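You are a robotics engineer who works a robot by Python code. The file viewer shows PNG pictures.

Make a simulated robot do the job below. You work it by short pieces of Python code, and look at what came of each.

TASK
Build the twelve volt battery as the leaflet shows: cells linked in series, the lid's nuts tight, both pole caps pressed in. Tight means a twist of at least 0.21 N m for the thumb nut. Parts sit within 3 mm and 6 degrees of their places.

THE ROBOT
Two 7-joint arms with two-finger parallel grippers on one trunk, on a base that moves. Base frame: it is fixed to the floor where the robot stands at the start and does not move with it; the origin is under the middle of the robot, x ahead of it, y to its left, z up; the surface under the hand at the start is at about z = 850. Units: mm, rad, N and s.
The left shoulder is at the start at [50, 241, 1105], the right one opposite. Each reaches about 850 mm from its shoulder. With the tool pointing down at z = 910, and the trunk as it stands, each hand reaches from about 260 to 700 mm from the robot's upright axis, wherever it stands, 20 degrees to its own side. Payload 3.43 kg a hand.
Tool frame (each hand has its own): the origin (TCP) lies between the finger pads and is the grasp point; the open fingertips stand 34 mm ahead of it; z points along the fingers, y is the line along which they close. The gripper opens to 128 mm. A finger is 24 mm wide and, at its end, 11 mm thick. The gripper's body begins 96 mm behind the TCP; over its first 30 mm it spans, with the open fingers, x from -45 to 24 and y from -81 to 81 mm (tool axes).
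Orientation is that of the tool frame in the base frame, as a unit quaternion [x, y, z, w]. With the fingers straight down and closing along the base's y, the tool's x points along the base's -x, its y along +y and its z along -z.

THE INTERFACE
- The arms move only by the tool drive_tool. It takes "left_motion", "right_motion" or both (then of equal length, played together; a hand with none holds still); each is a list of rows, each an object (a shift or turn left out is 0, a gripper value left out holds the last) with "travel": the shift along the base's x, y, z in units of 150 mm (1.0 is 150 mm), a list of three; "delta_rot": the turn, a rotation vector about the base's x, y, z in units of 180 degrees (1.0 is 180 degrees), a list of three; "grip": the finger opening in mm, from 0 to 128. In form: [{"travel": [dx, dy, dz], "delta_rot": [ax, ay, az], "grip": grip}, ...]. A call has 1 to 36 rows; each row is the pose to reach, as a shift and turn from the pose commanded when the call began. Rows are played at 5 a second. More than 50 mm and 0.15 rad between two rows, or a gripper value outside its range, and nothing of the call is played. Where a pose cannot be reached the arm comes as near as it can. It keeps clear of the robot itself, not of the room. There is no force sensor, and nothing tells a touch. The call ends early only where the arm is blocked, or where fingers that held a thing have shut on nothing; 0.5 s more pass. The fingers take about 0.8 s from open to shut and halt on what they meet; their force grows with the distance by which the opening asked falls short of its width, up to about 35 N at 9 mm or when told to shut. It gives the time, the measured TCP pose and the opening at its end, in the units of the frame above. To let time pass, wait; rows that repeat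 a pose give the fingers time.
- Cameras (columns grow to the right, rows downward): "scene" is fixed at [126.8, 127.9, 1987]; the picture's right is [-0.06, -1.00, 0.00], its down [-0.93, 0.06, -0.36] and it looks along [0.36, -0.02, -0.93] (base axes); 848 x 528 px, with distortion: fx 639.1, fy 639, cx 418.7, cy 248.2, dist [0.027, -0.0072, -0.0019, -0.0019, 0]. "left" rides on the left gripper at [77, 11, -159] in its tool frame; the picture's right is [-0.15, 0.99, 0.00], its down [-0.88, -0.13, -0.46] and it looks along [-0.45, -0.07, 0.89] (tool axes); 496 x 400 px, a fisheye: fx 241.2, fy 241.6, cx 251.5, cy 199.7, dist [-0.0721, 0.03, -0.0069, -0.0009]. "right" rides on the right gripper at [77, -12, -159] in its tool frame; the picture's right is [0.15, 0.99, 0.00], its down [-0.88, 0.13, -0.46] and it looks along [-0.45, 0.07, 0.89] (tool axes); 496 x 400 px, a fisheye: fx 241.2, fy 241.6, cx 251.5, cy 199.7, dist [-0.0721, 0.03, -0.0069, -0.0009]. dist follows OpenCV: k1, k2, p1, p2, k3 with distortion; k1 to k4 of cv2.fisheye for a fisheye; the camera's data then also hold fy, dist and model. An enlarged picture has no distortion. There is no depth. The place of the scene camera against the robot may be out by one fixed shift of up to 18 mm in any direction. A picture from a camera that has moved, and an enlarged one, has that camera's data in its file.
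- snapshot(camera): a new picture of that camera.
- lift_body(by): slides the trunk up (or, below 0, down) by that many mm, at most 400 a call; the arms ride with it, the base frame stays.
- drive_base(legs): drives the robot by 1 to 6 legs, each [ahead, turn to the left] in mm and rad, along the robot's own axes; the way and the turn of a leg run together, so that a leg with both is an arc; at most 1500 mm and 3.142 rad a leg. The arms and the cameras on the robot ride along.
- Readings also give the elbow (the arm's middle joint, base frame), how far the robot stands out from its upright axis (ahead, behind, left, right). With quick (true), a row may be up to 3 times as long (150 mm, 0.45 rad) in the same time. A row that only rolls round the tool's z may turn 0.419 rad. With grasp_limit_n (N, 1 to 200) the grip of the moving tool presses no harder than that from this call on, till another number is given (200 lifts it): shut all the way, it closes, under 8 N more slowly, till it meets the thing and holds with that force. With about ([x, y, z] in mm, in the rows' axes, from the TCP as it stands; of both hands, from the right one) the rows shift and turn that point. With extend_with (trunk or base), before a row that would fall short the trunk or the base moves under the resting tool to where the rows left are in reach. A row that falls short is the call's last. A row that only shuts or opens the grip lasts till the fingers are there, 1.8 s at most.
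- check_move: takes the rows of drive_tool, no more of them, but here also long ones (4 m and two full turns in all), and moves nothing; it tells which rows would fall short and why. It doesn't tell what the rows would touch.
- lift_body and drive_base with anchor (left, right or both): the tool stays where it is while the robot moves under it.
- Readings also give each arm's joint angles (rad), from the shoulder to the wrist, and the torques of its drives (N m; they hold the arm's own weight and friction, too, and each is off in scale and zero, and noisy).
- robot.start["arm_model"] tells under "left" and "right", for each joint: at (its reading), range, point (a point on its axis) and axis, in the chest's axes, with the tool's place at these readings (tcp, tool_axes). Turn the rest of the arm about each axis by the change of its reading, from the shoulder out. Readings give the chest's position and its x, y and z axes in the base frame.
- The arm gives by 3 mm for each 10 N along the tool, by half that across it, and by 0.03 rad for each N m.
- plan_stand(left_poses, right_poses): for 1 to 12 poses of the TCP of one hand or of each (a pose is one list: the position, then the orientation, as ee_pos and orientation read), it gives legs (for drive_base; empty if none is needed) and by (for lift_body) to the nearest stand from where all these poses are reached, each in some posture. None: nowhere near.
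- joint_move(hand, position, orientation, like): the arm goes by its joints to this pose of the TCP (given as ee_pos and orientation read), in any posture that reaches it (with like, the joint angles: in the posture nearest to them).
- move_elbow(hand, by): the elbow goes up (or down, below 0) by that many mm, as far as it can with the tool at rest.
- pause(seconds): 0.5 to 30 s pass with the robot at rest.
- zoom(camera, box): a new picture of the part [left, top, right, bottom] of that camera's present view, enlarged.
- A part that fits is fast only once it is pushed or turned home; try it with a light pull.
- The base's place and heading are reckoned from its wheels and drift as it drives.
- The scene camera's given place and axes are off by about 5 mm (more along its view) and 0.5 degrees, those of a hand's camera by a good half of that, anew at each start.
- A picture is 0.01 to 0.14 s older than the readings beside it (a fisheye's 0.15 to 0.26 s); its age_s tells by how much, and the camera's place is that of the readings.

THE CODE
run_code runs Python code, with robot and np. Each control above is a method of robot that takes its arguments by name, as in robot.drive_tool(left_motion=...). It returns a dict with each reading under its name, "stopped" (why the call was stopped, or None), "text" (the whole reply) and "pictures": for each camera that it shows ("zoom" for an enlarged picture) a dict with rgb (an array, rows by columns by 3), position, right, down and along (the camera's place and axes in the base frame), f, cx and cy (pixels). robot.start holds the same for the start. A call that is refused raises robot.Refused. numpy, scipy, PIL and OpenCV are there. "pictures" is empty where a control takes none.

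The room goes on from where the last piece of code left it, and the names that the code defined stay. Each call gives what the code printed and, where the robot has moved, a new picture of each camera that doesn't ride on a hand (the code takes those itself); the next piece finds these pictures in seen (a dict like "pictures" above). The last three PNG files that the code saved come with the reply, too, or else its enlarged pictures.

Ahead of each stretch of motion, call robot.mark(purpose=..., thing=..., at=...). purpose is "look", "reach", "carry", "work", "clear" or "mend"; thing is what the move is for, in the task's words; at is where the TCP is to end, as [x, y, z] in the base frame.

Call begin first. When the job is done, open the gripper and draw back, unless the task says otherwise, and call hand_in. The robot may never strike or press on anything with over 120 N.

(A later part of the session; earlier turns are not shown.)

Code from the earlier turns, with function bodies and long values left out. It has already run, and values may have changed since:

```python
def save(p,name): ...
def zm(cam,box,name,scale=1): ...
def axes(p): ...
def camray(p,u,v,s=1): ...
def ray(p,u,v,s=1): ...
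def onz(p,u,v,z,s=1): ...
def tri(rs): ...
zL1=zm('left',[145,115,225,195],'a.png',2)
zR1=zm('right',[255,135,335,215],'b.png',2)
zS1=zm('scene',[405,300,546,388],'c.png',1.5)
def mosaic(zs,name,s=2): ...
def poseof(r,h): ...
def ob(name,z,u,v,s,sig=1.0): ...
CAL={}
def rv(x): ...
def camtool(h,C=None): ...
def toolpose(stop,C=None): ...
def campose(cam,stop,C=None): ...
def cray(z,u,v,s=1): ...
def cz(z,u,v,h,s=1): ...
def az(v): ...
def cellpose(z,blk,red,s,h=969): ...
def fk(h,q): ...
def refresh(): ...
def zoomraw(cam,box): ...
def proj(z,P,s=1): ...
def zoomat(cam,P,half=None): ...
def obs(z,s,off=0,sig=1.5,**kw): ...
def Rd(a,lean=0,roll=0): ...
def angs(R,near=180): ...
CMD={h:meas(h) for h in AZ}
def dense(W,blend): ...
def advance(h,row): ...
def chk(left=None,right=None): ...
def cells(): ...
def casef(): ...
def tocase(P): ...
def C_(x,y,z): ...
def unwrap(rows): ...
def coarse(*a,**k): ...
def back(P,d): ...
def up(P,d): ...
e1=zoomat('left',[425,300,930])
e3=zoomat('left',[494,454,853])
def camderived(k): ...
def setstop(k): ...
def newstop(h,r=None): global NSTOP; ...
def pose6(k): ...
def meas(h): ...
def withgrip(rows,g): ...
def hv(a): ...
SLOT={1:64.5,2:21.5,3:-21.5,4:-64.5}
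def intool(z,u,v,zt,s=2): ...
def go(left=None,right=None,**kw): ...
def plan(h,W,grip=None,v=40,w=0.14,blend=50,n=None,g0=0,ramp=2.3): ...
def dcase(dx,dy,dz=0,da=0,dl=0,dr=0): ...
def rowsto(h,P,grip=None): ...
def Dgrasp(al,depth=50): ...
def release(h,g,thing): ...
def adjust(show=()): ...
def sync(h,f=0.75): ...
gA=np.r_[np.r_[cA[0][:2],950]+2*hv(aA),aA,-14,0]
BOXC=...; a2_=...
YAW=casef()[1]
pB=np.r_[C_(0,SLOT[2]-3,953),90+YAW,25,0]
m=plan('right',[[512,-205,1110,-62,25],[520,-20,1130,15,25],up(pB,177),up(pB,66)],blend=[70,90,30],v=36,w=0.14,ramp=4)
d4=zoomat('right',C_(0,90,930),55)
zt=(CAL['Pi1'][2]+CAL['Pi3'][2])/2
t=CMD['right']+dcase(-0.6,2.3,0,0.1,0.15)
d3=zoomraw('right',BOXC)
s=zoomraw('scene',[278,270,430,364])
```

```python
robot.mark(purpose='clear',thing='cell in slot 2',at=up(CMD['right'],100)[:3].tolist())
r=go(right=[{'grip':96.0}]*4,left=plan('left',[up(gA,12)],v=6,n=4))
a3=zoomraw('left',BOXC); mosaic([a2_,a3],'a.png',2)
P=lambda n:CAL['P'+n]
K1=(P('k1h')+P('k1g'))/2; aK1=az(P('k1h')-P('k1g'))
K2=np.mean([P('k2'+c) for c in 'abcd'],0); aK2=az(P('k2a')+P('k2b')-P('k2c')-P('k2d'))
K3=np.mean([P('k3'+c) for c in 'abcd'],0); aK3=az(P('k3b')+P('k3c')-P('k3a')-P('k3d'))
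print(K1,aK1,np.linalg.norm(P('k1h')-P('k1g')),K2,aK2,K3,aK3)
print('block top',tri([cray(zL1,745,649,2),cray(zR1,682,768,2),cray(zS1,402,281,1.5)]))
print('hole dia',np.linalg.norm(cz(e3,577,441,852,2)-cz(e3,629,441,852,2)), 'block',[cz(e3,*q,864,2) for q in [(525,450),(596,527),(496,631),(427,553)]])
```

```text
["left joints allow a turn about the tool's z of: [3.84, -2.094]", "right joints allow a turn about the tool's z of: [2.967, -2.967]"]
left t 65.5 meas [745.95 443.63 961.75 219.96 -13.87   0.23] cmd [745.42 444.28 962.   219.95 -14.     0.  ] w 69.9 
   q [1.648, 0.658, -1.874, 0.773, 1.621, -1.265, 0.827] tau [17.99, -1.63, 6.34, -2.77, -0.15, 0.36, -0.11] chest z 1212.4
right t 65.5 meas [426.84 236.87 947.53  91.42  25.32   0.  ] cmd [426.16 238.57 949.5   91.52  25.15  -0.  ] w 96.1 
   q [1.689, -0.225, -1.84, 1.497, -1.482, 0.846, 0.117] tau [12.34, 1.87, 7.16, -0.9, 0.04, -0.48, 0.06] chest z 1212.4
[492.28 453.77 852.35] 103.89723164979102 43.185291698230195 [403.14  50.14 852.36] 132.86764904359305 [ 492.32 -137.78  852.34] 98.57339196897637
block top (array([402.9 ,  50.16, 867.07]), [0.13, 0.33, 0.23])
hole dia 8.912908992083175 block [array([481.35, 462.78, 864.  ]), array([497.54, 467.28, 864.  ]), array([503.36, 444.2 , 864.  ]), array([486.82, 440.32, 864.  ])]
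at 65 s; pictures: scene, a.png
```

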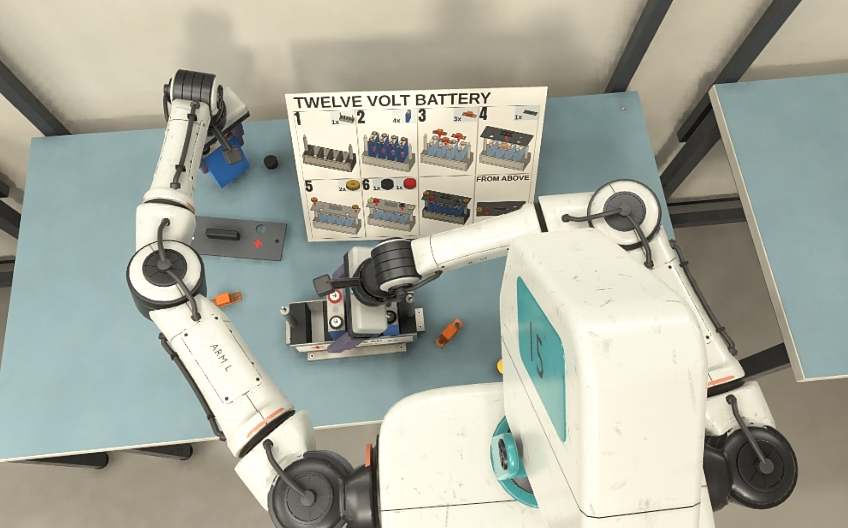

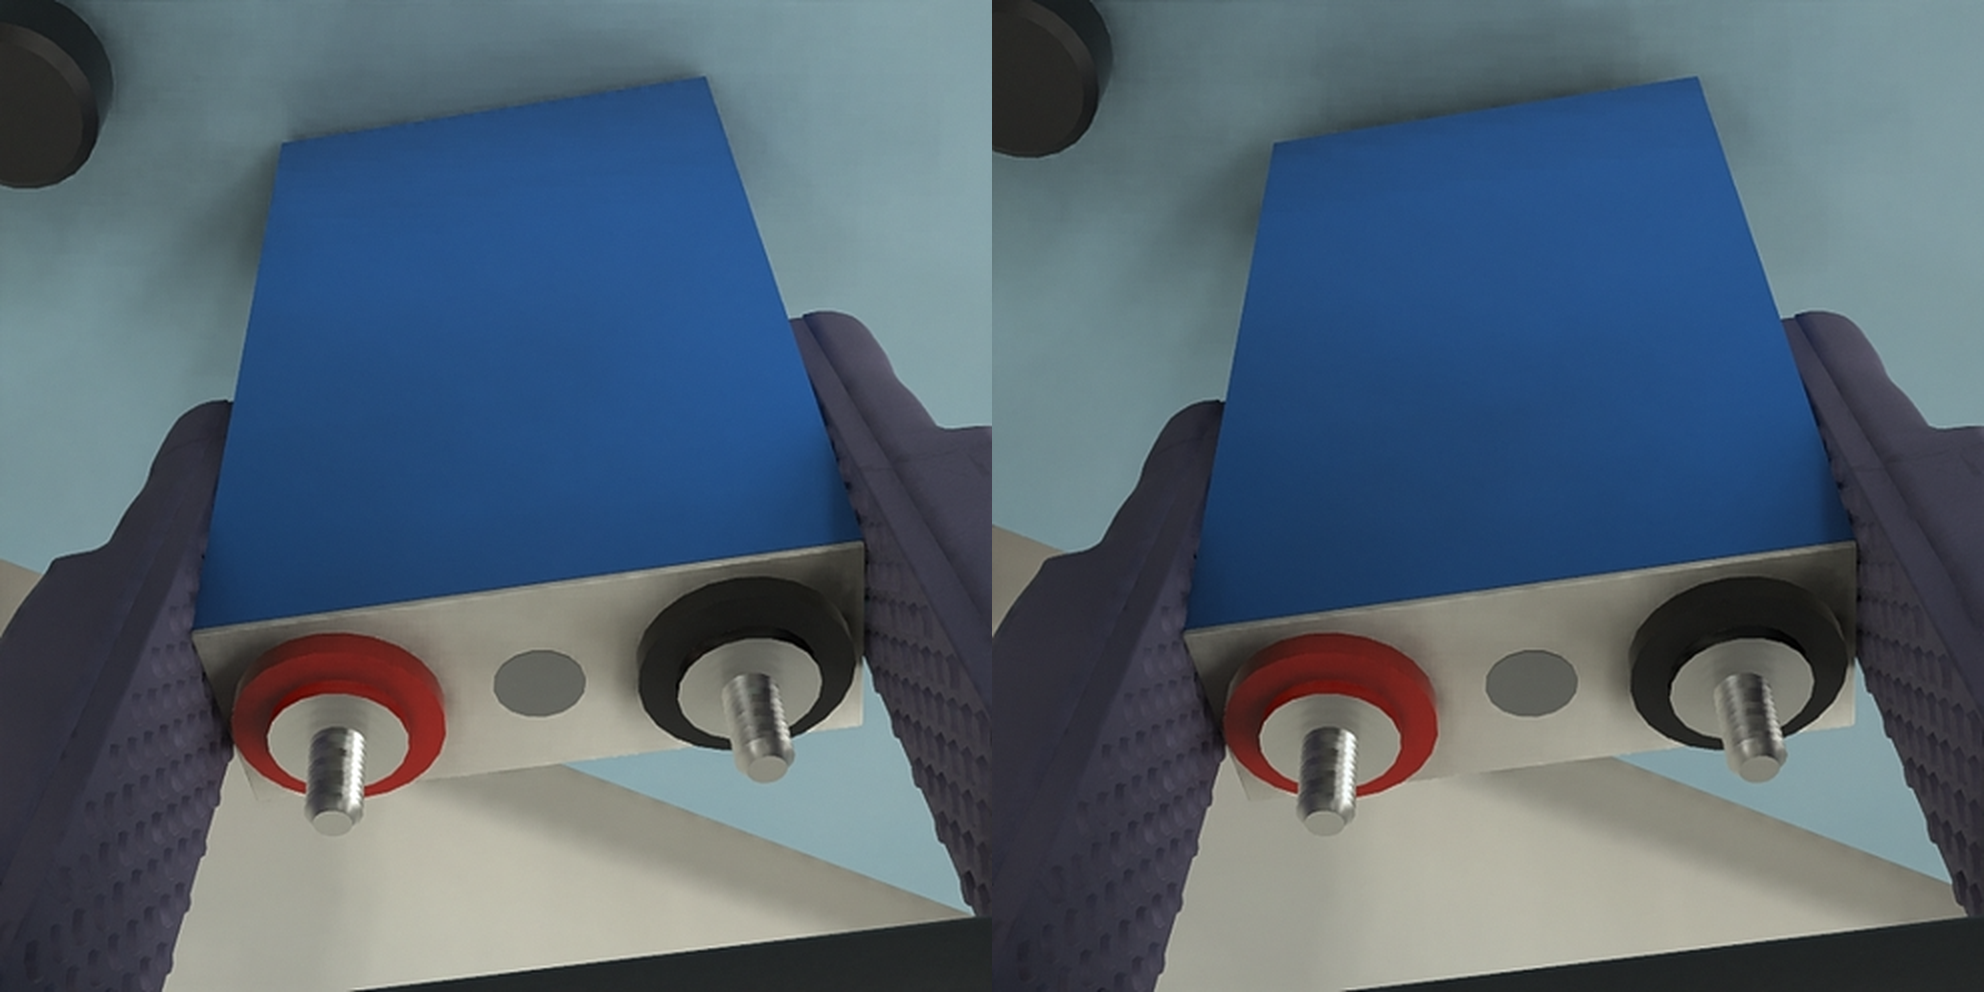

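```python
def linkpose(c,a,lean,zbot,clr=3.0):
    tip=np.r_[c[:2],zbot+clr+12*abs(np.sin(np.radians(lean)))]+5*np.tan(np.radians(lean))*hv(a)
    return back(np.r_[tip,a,lean,0],34)
gK3=linkpose(K3,aK3,11,850)
pA=np.r_[C_(0,SLOT[1]+2,953),90+YAW,-14,0]
ml=plan('left',[[732,438,1085,212,-14],[590,420,1130,160,-14],up(pA,179),up(pA,66)],blend=[60,70,22],v=34,w=0.14,ramp=4)
mr=plan('right',[back(CMD['right'],130),[485,-120,1050,98,12],back(gK3,45)],blend=[35,90],v=42,grip=40,g0=0.5)
chk(left=ml,right=mr); print(len(mr))
robot.mark(purpose='carry',thing='cell to slot 1 of the case',at=pA[:3].tolist())
r=go(left=ml,right=mr)
a3=zoomraw('left',BOXC); a4=zoomat('left',C_(0,100,900),55); mosaic([a3,a4],'a.png',2)
s=zoomraw('scene',[278,270,430,364]); mosaic([s],'b.png',2)
k3=zoomat('right',K3,45); mosaic([k3],'c.png',2)
```

```text
24 every row is in reach
15
["left joints allow a turn about the tool's z of: [2.269, -3.665]", "right joints allow a turn about the tool's z of: [3.665, -2.269]"]
left t 70.7 meas [ 425.5   283.84 1017.95   91.53  -13.91   -0.2 ] cmd [ 425.71  284.26 1019.     91.42  -14.      0.  ] w 69.9 
   q [1.895, 1.44, -1.785, 2.262, 1.831, -1.443, -0.73] tau [7.83, -3.04, 8.29, -1.24, 0.5, 0.28, -0.03] chest z 1213.0
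right t 70.7 meas [ 495.14 -152.94  931.97   98.62   11.25   -0.  ] cmd [ 494.43 -151.73  932.84   98.57   11.     -0.  ] w 39.8 
   q [1.693, 0.838, -1.885, 2.009, -1.478, 1.169, -0.595] tau [11.49, -0.16, 6.64, 0.3, 0.21, -0.18, 0.0] chest z 1213.0
at 71 s; pictures: scene, a.png, b.png, c.png
```

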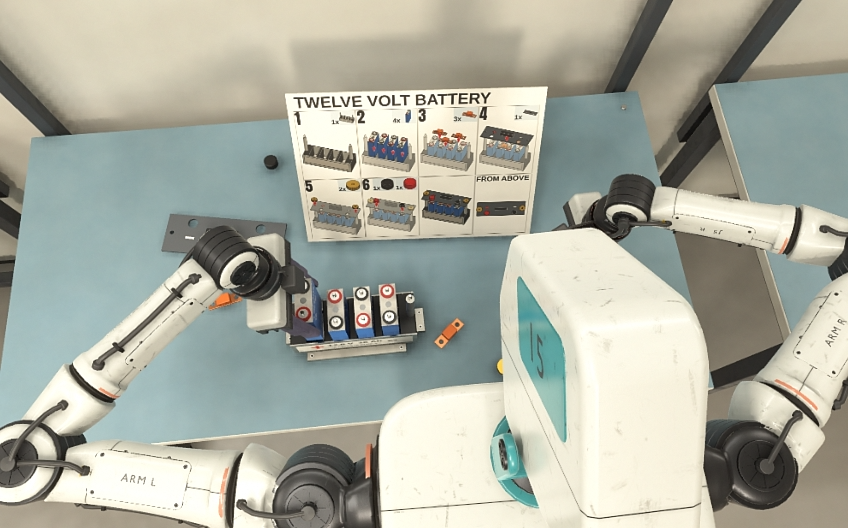

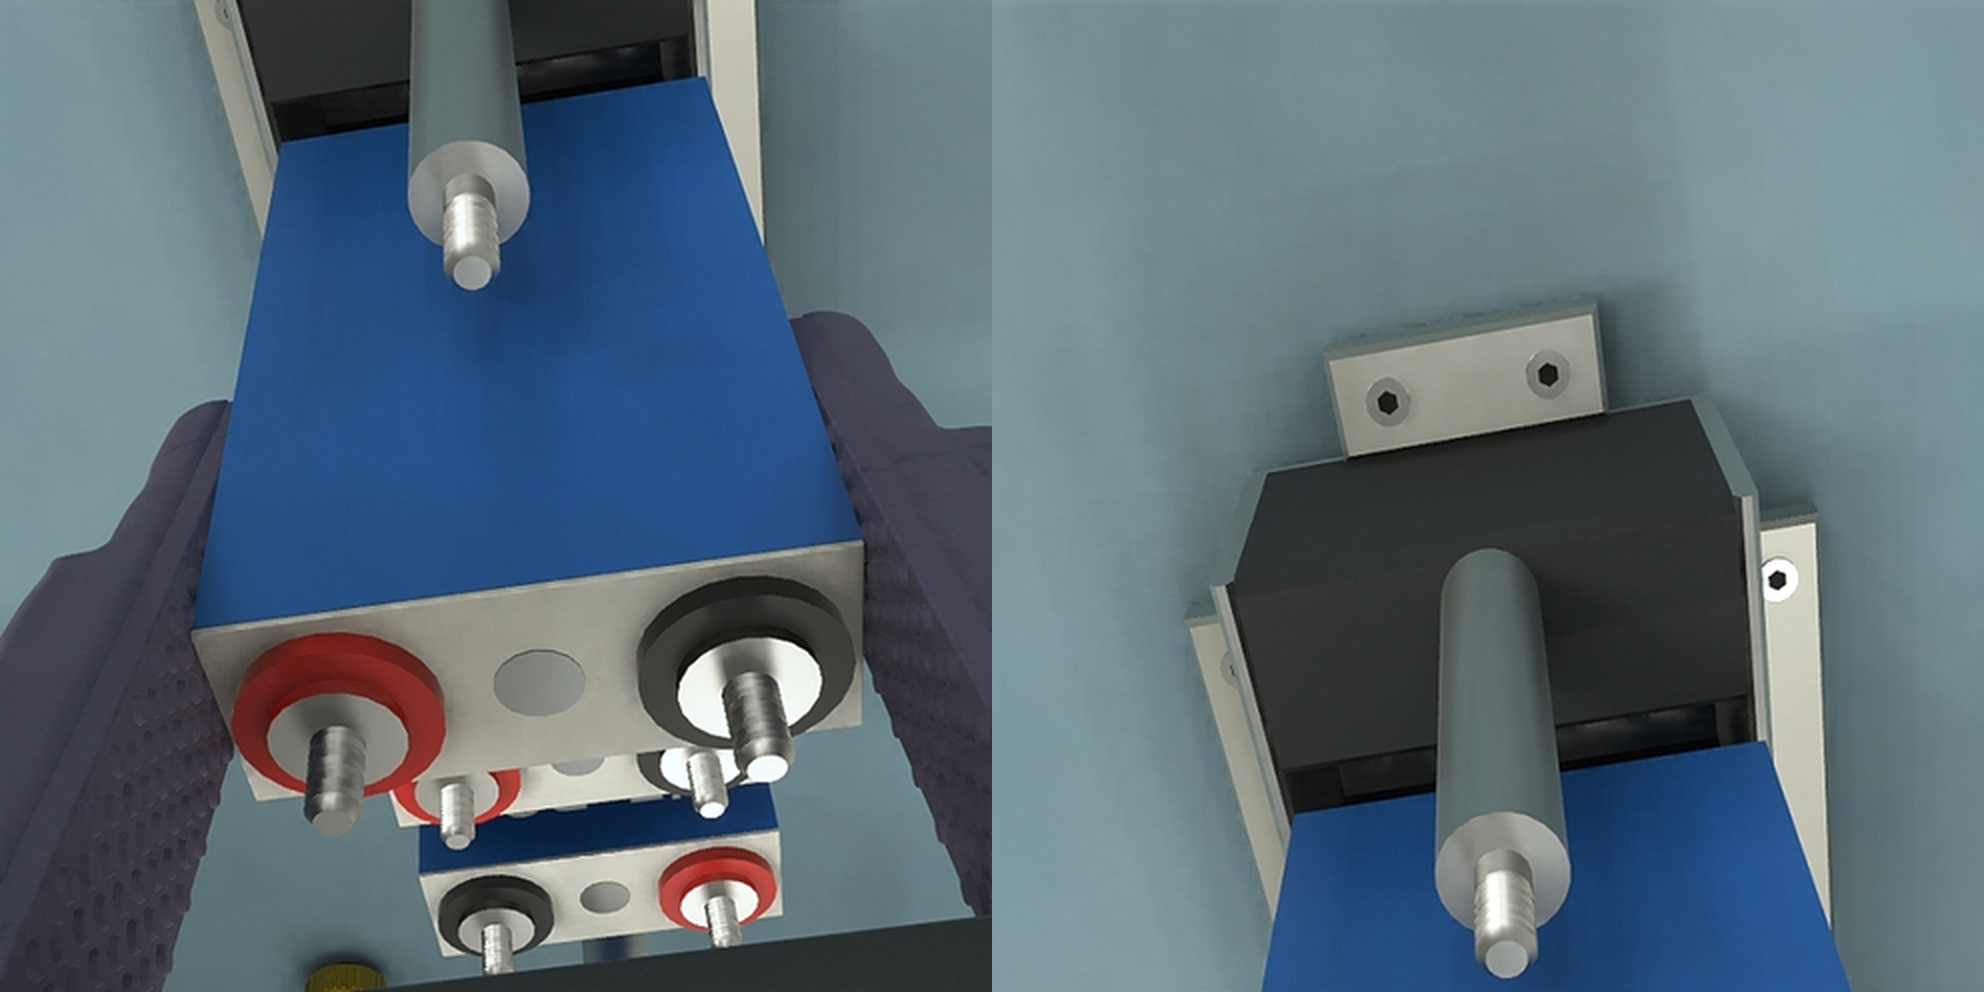

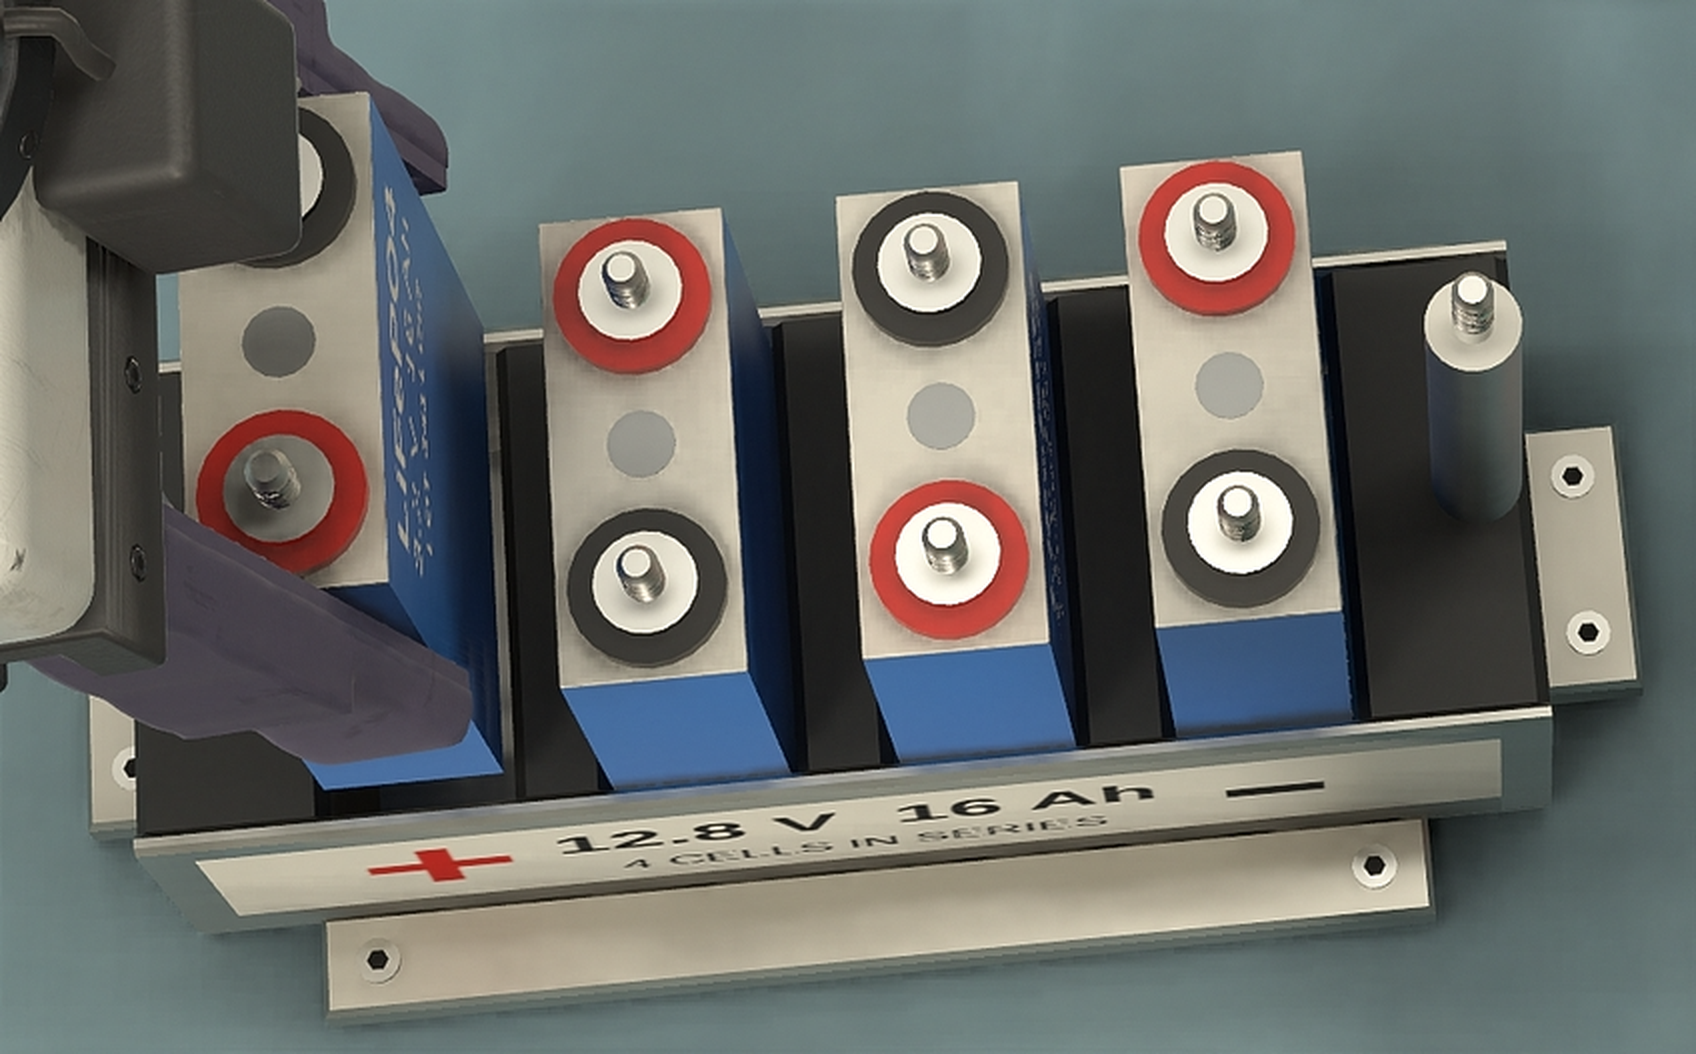

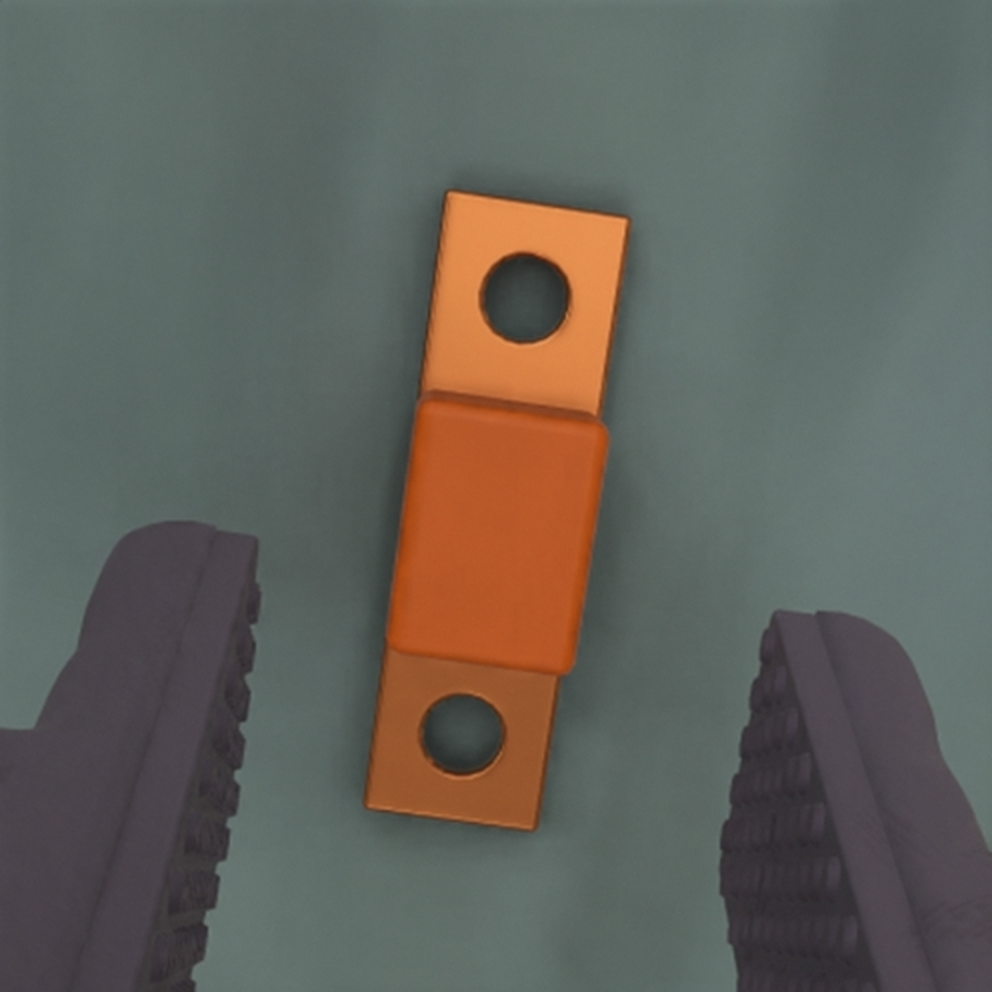

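```python
sCells=s
obs(a3,2,0,2,tip_p=(472,272),sh_p=(468.5,194),c3f=(458,842),c3b=(711.5,810),j1=(258,800),j2=(861,724),jr=(333,823),j3=(281,143))
obs(a4,2,992,2,s5=(1777,580),s1=(1388,402.5),s2=(1548,374)); obs(e1,2,s1=(823.5,384.5),s2=(902.5,496.5))
obs(s,2,j1=(389,583),j2=(368,92),jr=(265,464),j3=(325,790))
obs(k3,2,0,3,k3b=(447,191),k3c=(630,218),k3d=(537,830),k3a=(365,805))
adjust(['k3a'])
for n in ('j1','j2','jr','j3'): print(n,tocase(CAL['P'+n]))
zt=(CAL['Pj1'][2]+CAL['Pj2'][2])/2
print(tocase(cz(s,503,773,zt-117.5,2)),tocase(cz(a3,706,77,zt-117.5,2)))
print(meas('left'),CMD['left'],meas('right'),CMD['right'],casef())
h1,h2=cz(k3,525,297,P('k3a')[2],2),cz(k3,462,733.5,P('k3a')[2],2); print((h1+h2)/2,az(h1-h2),np.linalg.norm(h1-h2))
```

```text
cost 110.24868823565987 788 389
camscene [13.72  2.44 -4.85 -2.76  7.65  4.15] +- [0.95 1.02 0.98 0.91 0.85 0.63]
camleft [-0.71 -2.09  2.46  2.61 -1.02  7.09] +- [0.37 0.33 0.63 1.12 0.91 0.83]
camright [-0.54  0.52  3.34 -1.75 -0.02 -0.4 ] +- [0.34 0.32 0.61 1.05 0.97 0.9 ]
stopleft45 [ 0.9   0.04 -0.42  0.08 -0.54 -0.65] +- [0.37 0.44 0.47 1.31 1.28 1.34]
stopright46 [ 0.04 -0.39  0.04 -0.14 -0.02 -0.11] +- [0.37 0.37 0.63 1.49 1.48 1.45]
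Pk3a [ 487.98 -168.83  852.41] +- [0.34 0.34 0.64]
big cF+ scene None [ 0.1  -3.02]
big tip- right right28 [-2.76  0.44]
big sh- right right28 [-2.76  1.26]
j1 [ -34.52   50.23 1037.54]
j2 [  35.41   50.49 1038.27]
jr [ -21.35   63.9  1054.26]
j3 [-33.99  77.36 919.56]
[-34.23  50.53 920.4 ] [ 36.54  77.27 920.4 ]
[ 426.4   283.88 1017.53   91.48  -13.91   -0.23] [ 425.71  284.26 1019.     91.42  -14.      0.  ] [ 495.18 -153.34  932.01   98.61   11.24   -0.  ] [ 494.43 -151.73  932.84   98.57   11.     -0.  ] (array([427.22, 217.88, 994.9 ]), np.float64(1.4247388825335179))
[ 492.13 -137.64  852.41] 98.5091338897995 43.22729521120169
at 71 s; pictures: none, as the robot has not moved
```

```python
sync('right')
K3=(h1+h2)/2; aK3=az(h1-h2); gK3=linkpose(K3,aK3,11,850)
t=CMD['left']+dcase(-0.6,0.6,0,0.1,0,0.3)
ml=rowsto('left',[up(t,-d) for d in (3,6,10,15,23,33,44,53,60,64,66.5)])
mr=plan('right',[gK3],v=14); mr+=[mr[-1]]; mr=withgrip(mr,0)
r=go(left=ml,right=mr)
BOXK=[200,110,304,214]
k3g=zoomraw('right',BOXK); a3=zoomraw('left',BOXC); mosaic([a3,k3g],'a.png',2)
s=zoomraw('scene',[278,270,430,364]); mosaic([s],'b.png',2)
```

```text
sync right [ 0.75 -1.61 -0.83  0.04  0.24 -0.  ]
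["left joints allow a turn about the tool's z of: [2.094, -3.665]", "right joints allow a turn about the tool's z of: [3.491, -2.443]"]
left t 73.1 meas [425.17 284.55 952.84  91.67 -13.83   0.29] cmd [425.1  284.85 952.5   91.52 -14.     0.3 ] w 69.9 
   q [1.738, 1.433, -1.868, 2.258, 1.674, -1.279, -0.752] tau [6.35, -2.52, 7.22, -0.01, 0.43, 0.47, -0.03] chest z 1213.1
right t 73.1 meas [ 493.71 -143.73  886.68   98.6    11.25   -0.04] cmd [ 492.95 -143.1   888.67   98.51   11.     -0.  ] w 17.1 
   q [1.6, 0.787, -1.922, 1.972, -1.574, 1.093, -0.564] tau [11.8, 0.26, 6.73, 0.71, 0.19, -0.24, 0.04] chest z 1213.1
at 73 s; pictures: scene, a.png, b.png
```

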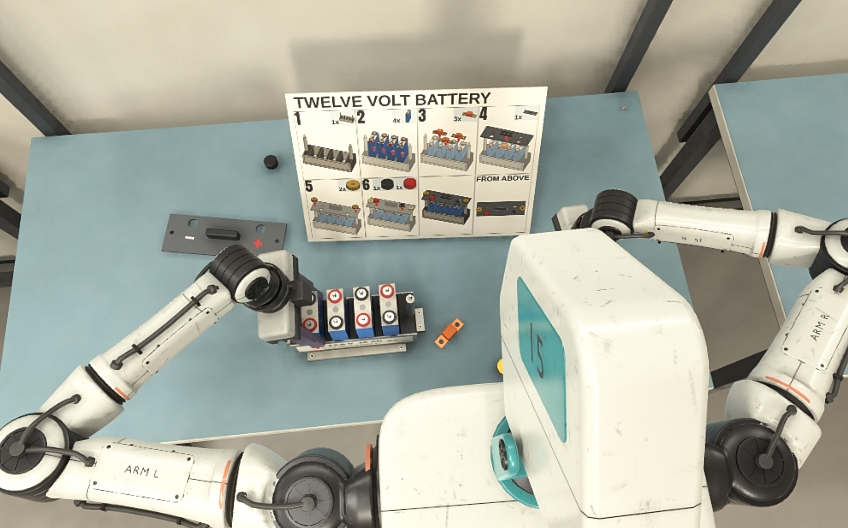

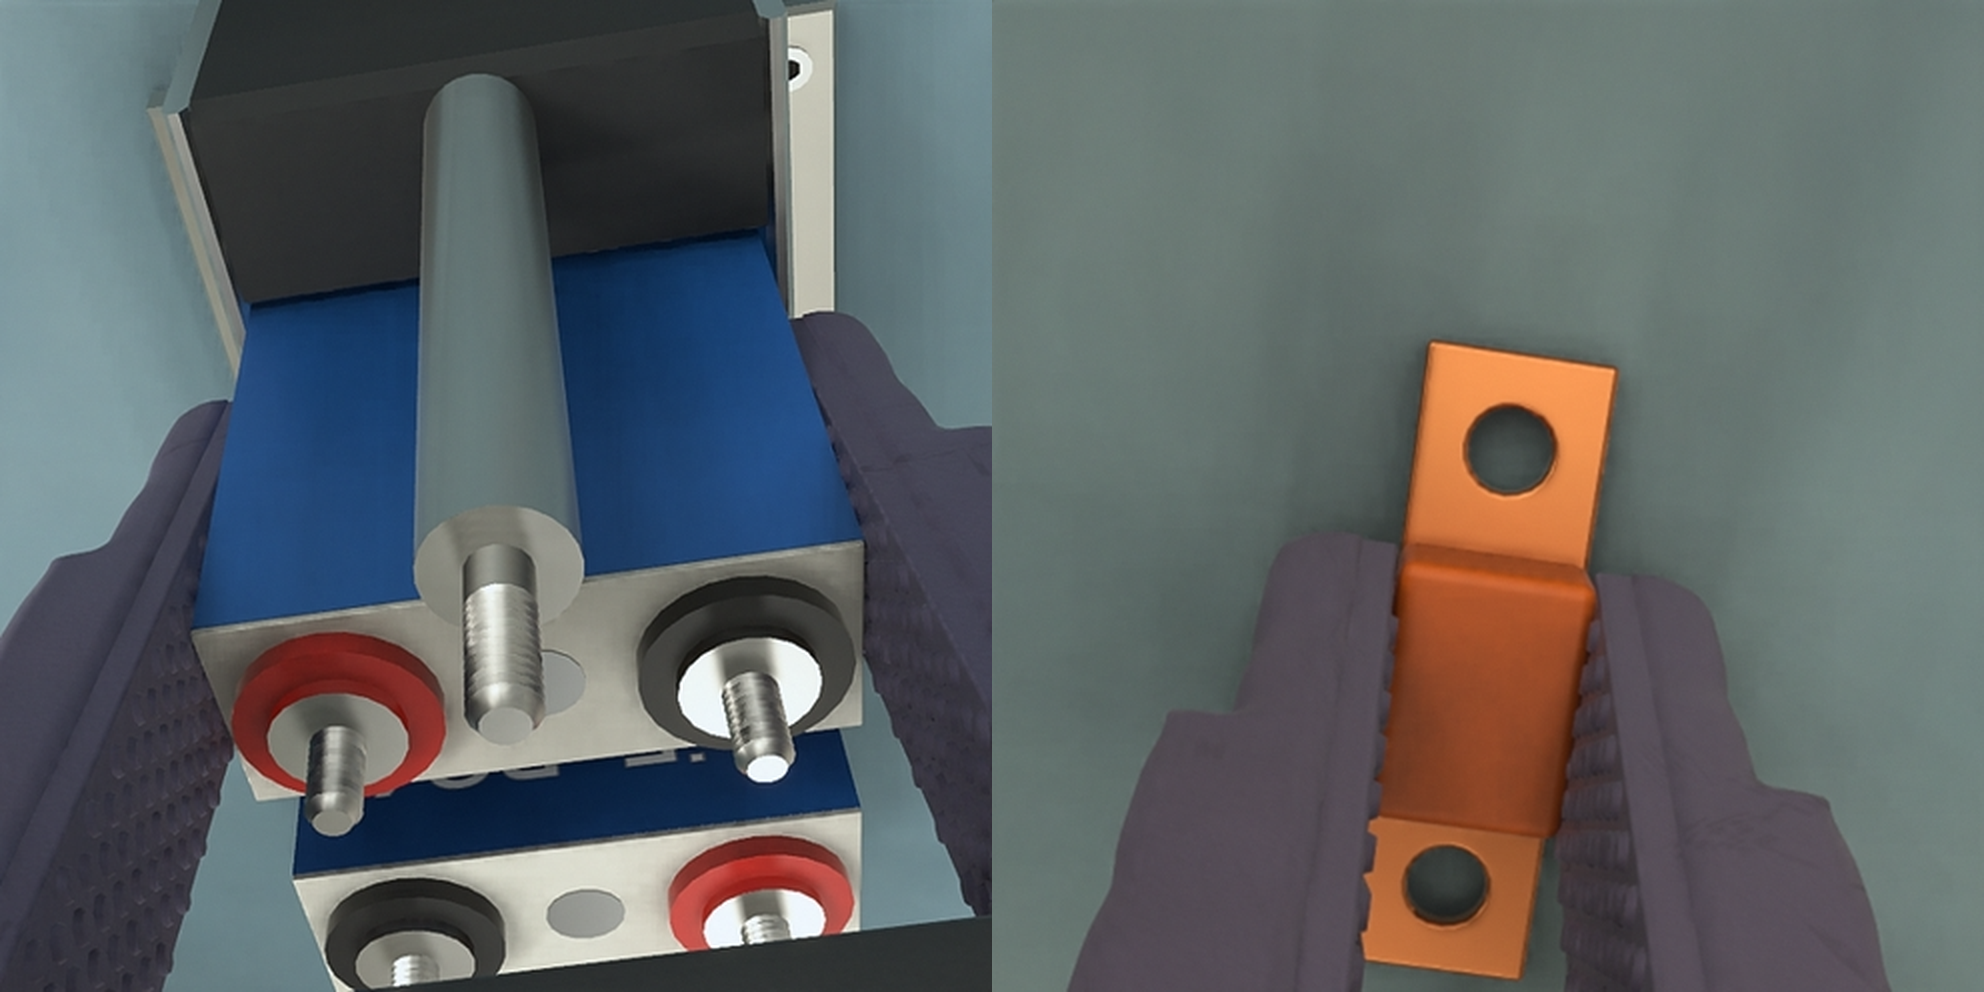

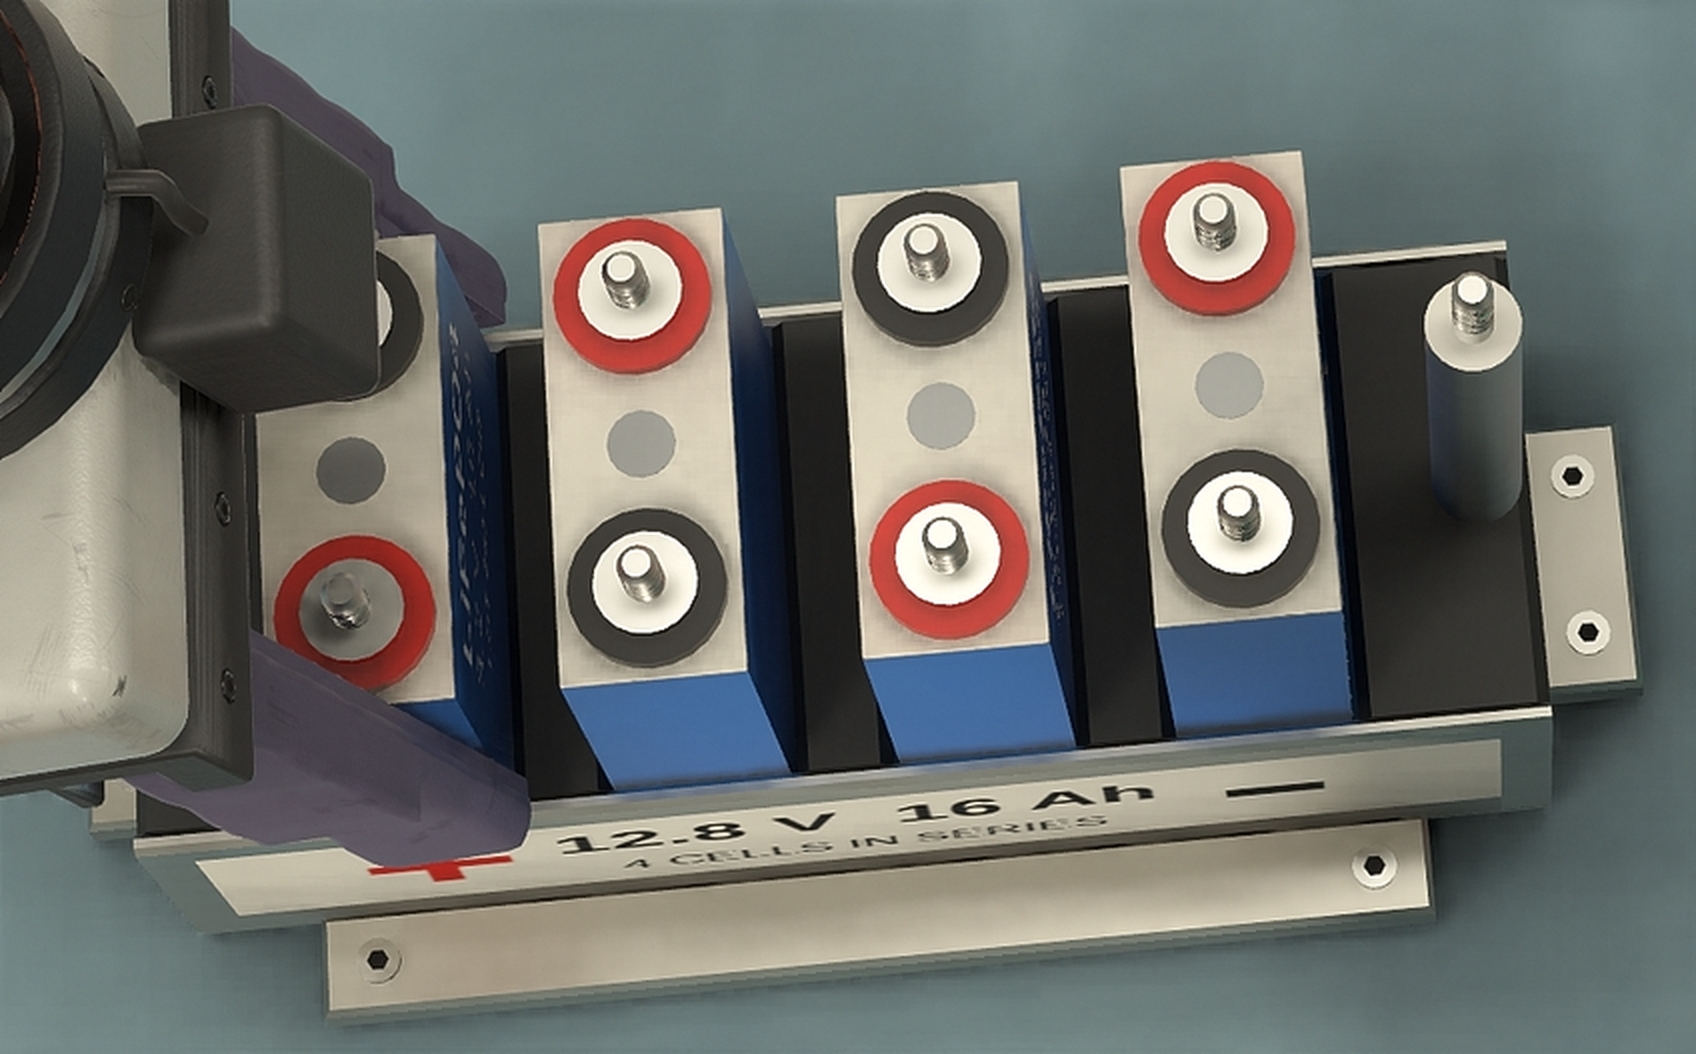

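```python
def inhand(z,uv,h,zplane,pose=None,s=2):
    p,R=toolpose(z['stop'])
    if pose is not None: p=np.array(pose[:3])
    o,M=camtool(h); d=R@M@camray(z,*uv,s); a=p+R@o; X=a+d*(zplane-a[2])/d[2]; return R.T@(X-p)
pz=(meas('right')+CMD['right'])/2
H3=[inhand(k3g,uv,'right',852.4,pz) for uv in [(1511-992,449),(1446-992,885)]]; print(H3,np.linalg.norm(H3[0]-H3[1]),[pz[:3]+Rd(*meas('right')[3:])@x for x in H3],h1,h2)
def stud(n): return CAL['P'+n]
def linktarget(H,sl,sr,lean,zplate):
    a=az(sl-sr); R=Rd(a,lean); a-=az(R@(H[0]-H[1]))-a; R=Rd(a,lean)
    c=(sl+sr)/2; c=np.r_[c[:2],zplate]; return np.r_[c-R@((H[0]+H[1])/2),a,lean,0]
print(stud('c3b'),stud('c4b'))
tK3=linktarget(H3,stud('c3b'),stud('c4b'),11,979.7); print(tK3)
release('left',96,'cell in slot 1')
K1=(P('k1h')+P('k1g'))/2; gK1=linkpose(K1,aK1,11,850)
ml=plan('left',[back(CMD['left'],115),[488,440,1050,102,8],back(gK1,45)],blend=[25,70],v=42,grip=40,g0=0.5)
mr=plan('right',[up(gK3,175)+[0,30,0,0,0,0],up(tK3,58),up(tK3,17)],blend=[110,25],v=36,ramp=3.5)
chk(left=ml,right=mr)
for x in mr[6:]: print(np.round(CMD['right'][:3]+150*np.array(x['travel'])),end=' ')
robot.mark(purpose='carry',thing='link to the back poles of cells 3 and 4',at=tK3[:3].tolist())
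r=go(left=ml,right=mr)
k3h=zoomraw('right',BOXK); k3w=zoomat('right',C_(0,15,985),75); mosaic([k3h,k3w],'a.png',2)
s=zoomraw('scene',[278,270,430,364]); mosaic([s],'b.png',2)
k1=zoomat('left',K1,45); mosaic([k1],'c.png',2)
```

```text
[array([20.18, -0.08, 39.98]), array([-22.27,  -0.22,  31.53])] 43.28173880271886 [array([ 489.15, -116.15,  852.4 ]), array([ 495.47, -158.96,  852.4 ])] [ 488.93 -116.27  852.41] [ 495.33 -159.02  852.41]
[449.61 196.47 988.85] [451.75 154.36 988.21]
[ 451.15  169.64 1015.     93.08   11.      0.  ]
["left joints allow a turn about the tool's z of: [2.094, -3.665]"]
left t 74.0 meas [424.71 284.09 951.87  91.55 -14.26   0.27] cmd [425.1  284.85 952.5   91.52 -14.     0.3 ] w 95.9 
   q [1.735, 1.44, -1.868, 2.257, 1.677, -1.272, -0.761] tau [6.22, -1.59, 6.69, -0.2, 0.39, 0.14, -0.07] chest z 1213.0
16 every row is in reach
[ 485.  -61. 1056.] [ 480.  -28. 1065.] [ 475.    6. 1068.] [ 470.   40. 1069.] [ 465.   74. 1070.] [ 460.  108. 1071.] [ 455.  142. 1072.] [ 452.  167. 1061.] [ 451.  170. 1042.] [ 451.  170. 1032.] ["left joints allow a turn about the tool's z of: [2.269, -3.665]", "right joints allow a turn about the tool's z of: [2.793, -2.967]"]
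left t 77.7 meas [497.52 438.46 930.93 103.73  10.79   0.1 ] cmd [495.51 440.19 932.84 103.9   11.    -0.  ] w 40.1 
   q [1.765, 1.293, -1.958, 1.862, 1.435, -1.503, -0.756] tau [8.36, -2.16, 7.38, -0.87, 0.04, -0.2, -0.05] chest z 1211.1
right t 77.7 meas [ 450.07  170.55 1031.44   93.19   11.07    0.2 ] cmd [ 451.15  169.64 1032.     93.08   11.     -0.  ] w 17.1 
   q [1.878, -0.159, -1.709, 1.464, -1.234, 1.232, -0.051] tau [12.14, 2.66, 6.62, -1.94, 0.09, -0.27, 0.05] chest z 1211.1
at 78 s; pictures: scene, a.png, b.png, c.png
```

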